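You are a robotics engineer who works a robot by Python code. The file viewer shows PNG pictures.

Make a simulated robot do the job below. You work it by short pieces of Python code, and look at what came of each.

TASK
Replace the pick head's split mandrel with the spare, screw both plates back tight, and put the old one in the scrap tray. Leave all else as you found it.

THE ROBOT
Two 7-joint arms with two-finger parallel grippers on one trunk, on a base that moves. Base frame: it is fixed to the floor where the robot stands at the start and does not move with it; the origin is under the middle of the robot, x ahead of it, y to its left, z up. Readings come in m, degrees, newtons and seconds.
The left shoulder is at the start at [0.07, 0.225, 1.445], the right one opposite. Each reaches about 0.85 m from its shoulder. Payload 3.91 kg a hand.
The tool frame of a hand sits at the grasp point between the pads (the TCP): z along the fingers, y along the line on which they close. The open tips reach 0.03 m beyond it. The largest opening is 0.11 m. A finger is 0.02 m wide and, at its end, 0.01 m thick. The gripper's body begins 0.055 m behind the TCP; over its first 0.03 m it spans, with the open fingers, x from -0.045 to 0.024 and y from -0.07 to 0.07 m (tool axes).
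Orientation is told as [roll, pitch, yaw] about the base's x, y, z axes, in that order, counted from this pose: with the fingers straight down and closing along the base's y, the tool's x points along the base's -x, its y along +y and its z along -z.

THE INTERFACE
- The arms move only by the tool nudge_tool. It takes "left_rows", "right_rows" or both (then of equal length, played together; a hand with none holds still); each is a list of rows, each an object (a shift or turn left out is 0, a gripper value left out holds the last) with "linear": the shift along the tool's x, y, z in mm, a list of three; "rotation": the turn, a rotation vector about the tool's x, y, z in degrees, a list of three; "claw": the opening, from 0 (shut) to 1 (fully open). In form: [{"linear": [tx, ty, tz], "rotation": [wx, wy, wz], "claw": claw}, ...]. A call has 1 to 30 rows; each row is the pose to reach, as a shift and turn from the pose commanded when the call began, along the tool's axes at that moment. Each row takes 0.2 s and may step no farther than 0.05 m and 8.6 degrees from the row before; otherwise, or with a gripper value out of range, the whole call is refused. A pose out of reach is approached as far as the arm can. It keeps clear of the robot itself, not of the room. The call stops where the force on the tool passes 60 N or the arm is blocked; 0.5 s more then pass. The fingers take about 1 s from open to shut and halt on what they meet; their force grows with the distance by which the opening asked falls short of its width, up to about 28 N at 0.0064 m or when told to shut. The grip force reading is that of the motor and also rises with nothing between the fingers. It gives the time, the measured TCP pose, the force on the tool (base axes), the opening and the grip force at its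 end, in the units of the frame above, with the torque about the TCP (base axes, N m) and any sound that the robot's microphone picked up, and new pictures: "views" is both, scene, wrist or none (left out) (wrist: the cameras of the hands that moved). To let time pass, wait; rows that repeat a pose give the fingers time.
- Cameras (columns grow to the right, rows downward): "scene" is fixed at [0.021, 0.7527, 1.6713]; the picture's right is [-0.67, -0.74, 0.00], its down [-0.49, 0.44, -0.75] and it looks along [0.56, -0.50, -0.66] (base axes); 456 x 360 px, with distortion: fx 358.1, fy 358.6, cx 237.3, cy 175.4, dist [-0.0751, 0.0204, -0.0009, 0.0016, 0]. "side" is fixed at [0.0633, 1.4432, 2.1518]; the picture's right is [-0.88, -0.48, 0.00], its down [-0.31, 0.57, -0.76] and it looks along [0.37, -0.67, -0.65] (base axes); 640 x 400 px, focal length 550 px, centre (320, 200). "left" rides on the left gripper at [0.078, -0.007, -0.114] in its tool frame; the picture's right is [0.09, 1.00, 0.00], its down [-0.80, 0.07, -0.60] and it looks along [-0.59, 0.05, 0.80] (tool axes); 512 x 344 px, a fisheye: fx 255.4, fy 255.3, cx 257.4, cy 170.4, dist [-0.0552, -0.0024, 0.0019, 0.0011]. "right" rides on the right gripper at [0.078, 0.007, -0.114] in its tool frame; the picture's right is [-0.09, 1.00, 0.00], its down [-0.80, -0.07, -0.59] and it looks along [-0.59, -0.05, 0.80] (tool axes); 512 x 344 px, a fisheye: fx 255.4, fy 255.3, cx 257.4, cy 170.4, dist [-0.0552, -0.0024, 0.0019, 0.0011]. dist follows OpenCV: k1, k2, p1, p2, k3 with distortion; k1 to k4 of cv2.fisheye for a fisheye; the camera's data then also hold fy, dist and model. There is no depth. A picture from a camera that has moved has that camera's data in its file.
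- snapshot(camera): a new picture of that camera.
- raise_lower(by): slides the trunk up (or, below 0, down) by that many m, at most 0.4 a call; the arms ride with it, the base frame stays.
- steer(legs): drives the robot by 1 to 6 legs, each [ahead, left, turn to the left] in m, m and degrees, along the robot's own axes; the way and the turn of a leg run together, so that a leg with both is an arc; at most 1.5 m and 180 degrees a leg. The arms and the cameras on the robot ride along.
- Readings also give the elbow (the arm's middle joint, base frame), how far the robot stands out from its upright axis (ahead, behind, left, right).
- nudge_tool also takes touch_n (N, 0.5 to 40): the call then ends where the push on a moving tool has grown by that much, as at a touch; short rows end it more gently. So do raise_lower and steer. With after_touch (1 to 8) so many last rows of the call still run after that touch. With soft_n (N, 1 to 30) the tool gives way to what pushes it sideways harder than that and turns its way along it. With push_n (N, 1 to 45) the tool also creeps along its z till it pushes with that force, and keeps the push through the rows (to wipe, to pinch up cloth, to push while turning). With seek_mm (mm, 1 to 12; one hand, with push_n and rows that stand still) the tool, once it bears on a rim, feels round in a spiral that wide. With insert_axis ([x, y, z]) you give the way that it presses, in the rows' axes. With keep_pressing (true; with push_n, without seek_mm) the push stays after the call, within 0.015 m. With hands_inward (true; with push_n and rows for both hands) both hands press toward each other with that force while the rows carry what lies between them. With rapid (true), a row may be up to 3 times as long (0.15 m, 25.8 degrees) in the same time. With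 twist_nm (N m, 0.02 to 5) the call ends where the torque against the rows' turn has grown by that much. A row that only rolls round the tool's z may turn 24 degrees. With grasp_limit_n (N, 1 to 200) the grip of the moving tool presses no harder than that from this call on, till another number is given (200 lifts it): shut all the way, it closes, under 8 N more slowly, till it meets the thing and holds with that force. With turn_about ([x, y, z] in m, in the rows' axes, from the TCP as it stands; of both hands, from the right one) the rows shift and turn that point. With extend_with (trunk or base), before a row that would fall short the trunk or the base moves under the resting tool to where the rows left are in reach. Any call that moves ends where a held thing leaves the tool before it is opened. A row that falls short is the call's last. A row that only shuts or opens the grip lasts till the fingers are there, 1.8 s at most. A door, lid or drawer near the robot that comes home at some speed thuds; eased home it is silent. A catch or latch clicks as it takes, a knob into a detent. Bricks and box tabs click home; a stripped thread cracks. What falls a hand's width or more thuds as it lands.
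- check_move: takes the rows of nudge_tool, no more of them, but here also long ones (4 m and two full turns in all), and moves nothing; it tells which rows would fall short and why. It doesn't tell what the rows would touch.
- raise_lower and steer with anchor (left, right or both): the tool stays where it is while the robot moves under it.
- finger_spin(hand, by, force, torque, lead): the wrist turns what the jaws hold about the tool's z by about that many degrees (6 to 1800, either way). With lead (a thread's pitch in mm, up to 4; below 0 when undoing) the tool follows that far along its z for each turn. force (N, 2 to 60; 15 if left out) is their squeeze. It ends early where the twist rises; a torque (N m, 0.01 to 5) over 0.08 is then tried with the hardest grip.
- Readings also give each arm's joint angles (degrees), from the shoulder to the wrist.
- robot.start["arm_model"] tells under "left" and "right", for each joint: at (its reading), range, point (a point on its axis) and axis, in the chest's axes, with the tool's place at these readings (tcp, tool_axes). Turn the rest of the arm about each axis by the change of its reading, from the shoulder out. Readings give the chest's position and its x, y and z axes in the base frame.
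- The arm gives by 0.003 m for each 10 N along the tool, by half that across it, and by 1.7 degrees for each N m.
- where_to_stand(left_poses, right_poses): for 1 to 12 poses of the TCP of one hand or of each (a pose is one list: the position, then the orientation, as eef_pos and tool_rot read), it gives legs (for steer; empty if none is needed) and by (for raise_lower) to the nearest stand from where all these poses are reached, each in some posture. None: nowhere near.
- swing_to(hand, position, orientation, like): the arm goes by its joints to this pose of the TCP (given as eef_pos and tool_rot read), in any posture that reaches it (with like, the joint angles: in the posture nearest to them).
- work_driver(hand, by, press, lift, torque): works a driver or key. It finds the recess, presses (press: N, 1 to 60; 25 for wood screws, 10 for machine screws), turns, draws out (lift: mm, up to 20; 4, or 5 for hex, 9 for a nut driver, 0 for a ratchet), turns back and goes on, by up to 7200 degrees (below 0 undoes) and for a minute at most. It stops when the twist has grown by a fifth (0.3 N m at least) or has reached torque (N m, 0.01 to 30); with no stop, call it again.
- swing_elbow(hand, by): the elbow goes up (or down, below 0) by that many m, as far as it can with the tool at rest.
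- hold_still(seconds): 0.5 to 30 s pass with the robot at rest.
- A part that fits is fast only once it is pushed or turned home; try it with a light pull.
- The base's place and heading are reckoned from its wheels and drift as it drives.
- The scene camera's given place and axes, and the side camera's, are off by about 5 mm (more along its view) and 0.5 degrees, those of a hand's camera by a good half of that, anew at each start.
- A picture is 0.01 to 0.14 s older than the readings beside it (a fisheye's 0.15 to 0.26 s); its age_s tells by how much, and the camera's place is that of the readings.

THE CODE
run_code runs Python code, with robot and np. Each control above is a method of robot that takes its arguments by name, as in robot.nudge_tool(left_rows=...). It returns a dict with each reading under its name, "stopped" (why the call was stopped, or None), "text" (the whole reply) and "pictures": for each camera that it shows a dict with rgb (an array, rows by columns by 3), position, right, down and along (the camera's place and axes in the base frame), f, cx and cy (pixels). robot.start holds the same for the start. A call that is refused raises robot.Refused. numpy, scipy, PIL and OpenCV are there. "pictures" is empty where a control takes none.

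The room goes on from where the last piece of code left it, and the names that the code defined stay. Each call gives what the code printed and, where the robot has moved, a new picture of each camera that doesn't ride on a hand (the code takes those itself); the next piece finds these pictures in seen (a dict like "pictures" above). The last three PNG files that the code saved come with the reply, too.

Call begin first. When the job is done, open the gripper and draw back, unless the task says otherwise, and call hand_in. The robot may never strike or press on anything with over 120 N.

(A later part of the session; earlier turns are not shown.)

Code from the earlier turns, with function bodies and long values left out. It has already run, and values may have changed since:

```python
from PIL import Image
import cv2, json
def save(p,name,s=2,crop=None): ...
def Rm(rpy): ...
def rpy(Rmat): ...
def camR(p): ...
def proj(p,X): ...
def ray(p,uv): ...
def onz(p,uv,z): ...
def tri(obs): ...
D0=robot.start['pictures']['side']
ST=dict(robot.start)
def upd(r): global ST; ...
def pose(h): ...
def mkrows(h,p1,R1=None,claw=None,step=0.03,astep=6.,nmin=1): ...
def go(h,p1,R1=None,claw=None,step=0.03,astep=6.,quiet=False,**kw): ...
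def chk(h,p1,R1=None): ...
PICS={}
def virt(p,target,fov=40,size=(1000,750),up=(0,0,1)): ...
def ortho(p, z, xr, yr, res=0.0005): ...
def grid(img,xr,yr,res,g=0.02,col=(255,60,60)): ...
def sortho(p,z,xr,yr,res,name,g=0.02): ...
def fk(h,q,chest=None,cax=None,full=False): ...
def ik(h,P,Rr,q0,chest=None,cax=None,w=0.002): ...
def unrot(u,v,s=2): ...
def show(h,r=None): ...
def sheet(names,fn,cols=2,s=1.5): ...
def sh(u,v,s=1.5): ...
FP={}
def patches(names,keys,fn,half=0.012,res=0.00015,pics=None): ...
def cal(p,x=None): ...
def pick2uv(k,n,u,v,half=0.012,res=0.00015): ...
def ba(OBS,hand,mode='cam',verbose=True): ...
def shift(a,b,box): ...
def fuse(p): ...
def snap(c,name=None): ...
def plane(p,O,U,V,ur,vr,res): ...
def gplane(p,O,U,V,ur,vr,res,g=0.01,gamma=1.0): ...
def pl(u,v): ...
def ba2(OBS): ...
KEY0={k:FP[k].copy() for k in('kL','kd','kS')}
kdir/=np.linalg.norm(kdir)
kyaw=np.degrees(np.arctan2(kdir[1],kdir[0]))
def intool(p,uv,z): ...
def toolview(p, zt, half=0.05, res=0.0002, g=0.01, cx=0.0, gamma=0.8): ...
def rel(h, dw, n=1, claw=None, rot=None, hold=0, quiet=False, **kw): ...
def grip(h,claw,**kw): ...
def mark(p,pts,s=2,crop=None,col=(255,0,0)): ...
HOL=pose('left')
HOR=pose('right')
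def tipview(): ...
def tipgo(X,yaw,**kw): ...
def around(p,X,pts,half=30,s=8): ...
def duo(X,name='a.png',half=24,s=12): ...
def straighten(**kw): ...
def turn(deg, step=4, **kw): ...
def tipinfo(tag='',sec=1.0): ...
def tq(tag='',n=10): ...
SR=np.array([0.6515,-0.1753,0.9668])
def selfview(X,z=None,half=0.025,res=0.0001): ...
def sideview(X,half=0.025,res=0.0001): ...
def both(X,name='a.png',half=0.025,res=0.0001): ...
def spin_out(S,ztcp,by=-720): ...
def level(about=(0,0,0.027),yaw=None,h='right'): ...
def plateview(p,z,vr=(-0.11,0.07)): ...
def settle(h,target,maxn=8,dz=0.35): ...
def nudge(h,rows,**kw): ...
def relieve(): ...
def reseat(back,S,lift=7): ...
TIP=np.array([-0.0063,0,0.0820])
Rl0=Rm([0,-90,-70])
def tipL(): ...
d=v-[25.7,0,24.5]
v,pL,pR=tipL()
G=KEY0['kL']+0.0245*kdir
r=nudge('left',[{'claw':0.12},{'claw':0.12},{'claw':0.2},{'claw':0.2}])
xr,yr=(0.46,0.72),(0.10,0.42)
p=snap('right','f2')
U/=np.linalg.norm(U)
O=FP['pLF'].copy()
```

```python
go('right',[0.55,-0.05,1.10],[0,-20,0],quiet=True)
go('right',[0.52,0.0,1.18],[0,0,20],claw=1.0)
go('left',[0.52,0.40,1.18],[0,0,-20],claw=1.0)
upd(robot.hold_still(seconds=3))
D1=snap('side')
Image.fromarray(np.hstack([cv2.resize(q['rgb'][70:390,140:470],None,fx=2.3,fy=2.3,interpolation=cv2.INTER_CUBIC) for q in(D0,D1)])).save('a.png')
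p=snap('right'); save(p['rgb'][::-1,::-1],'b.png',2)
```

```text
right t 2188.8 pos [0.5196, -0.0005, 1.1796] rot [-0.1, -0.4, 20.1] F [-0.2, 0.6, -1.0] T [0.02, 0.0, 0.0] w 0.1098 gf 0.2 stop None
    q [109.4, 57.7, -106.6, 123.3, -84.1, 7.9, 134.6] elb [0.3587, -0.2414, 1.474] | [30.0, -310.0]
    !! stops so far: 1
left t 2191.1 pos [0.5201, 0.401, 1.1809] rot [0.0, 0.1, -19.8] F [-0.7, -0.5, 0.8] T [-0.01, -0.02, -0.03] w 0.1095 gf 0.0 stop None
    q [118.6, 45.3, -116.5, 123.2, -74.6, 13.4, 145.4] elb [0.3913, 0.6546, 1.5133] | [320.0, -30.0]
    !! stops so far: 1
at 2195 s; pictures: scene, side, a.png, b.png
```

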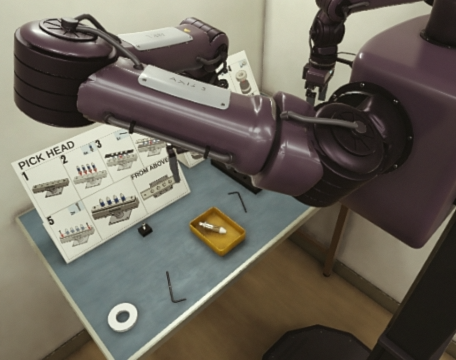

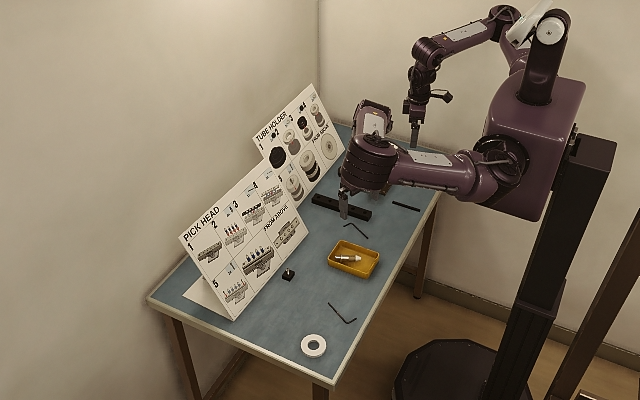

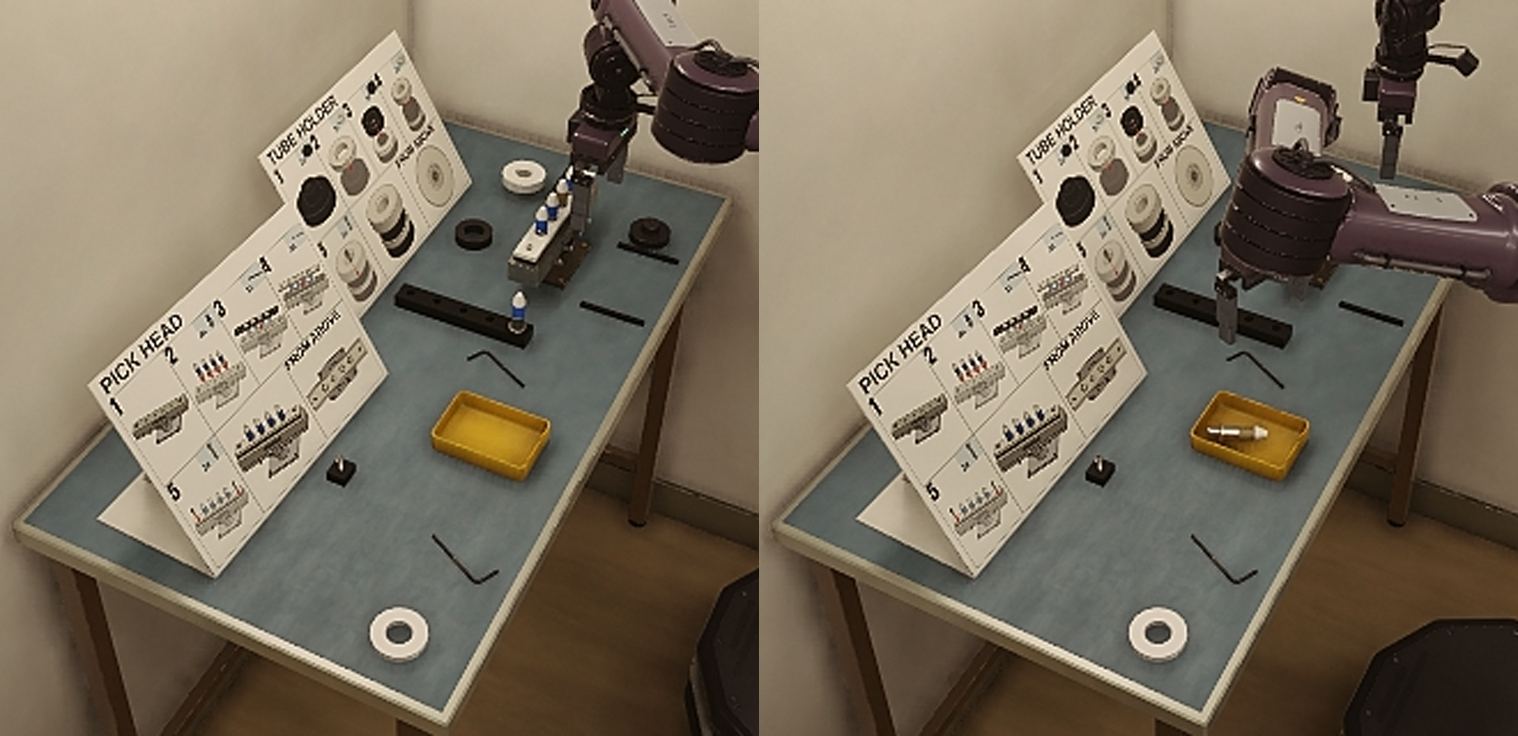

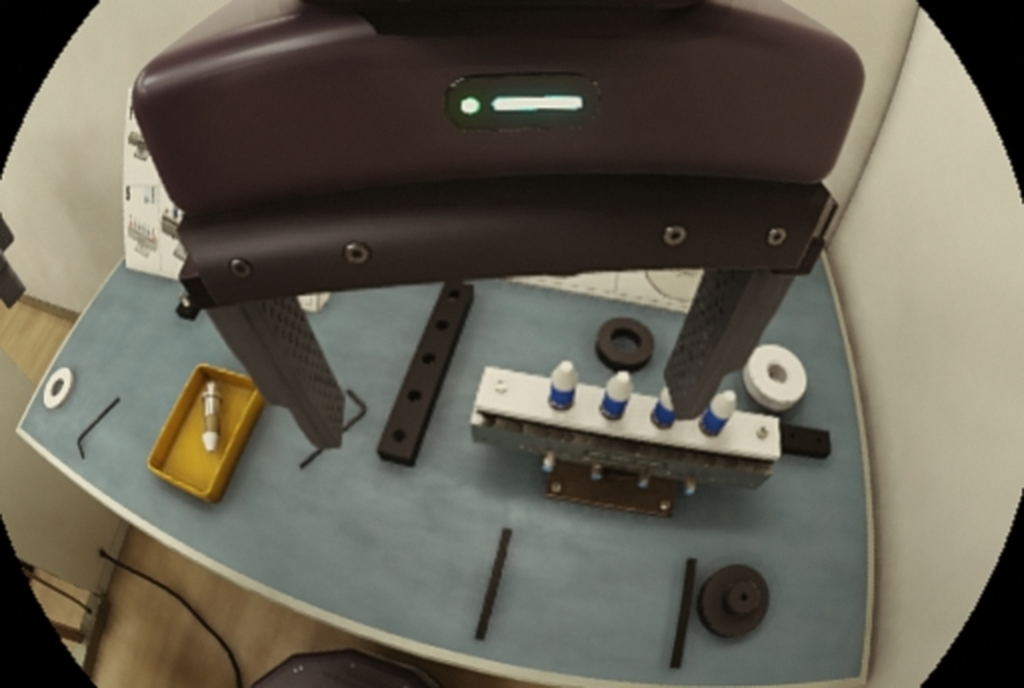

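Request:
hand_in()

```text
Handed in.
```

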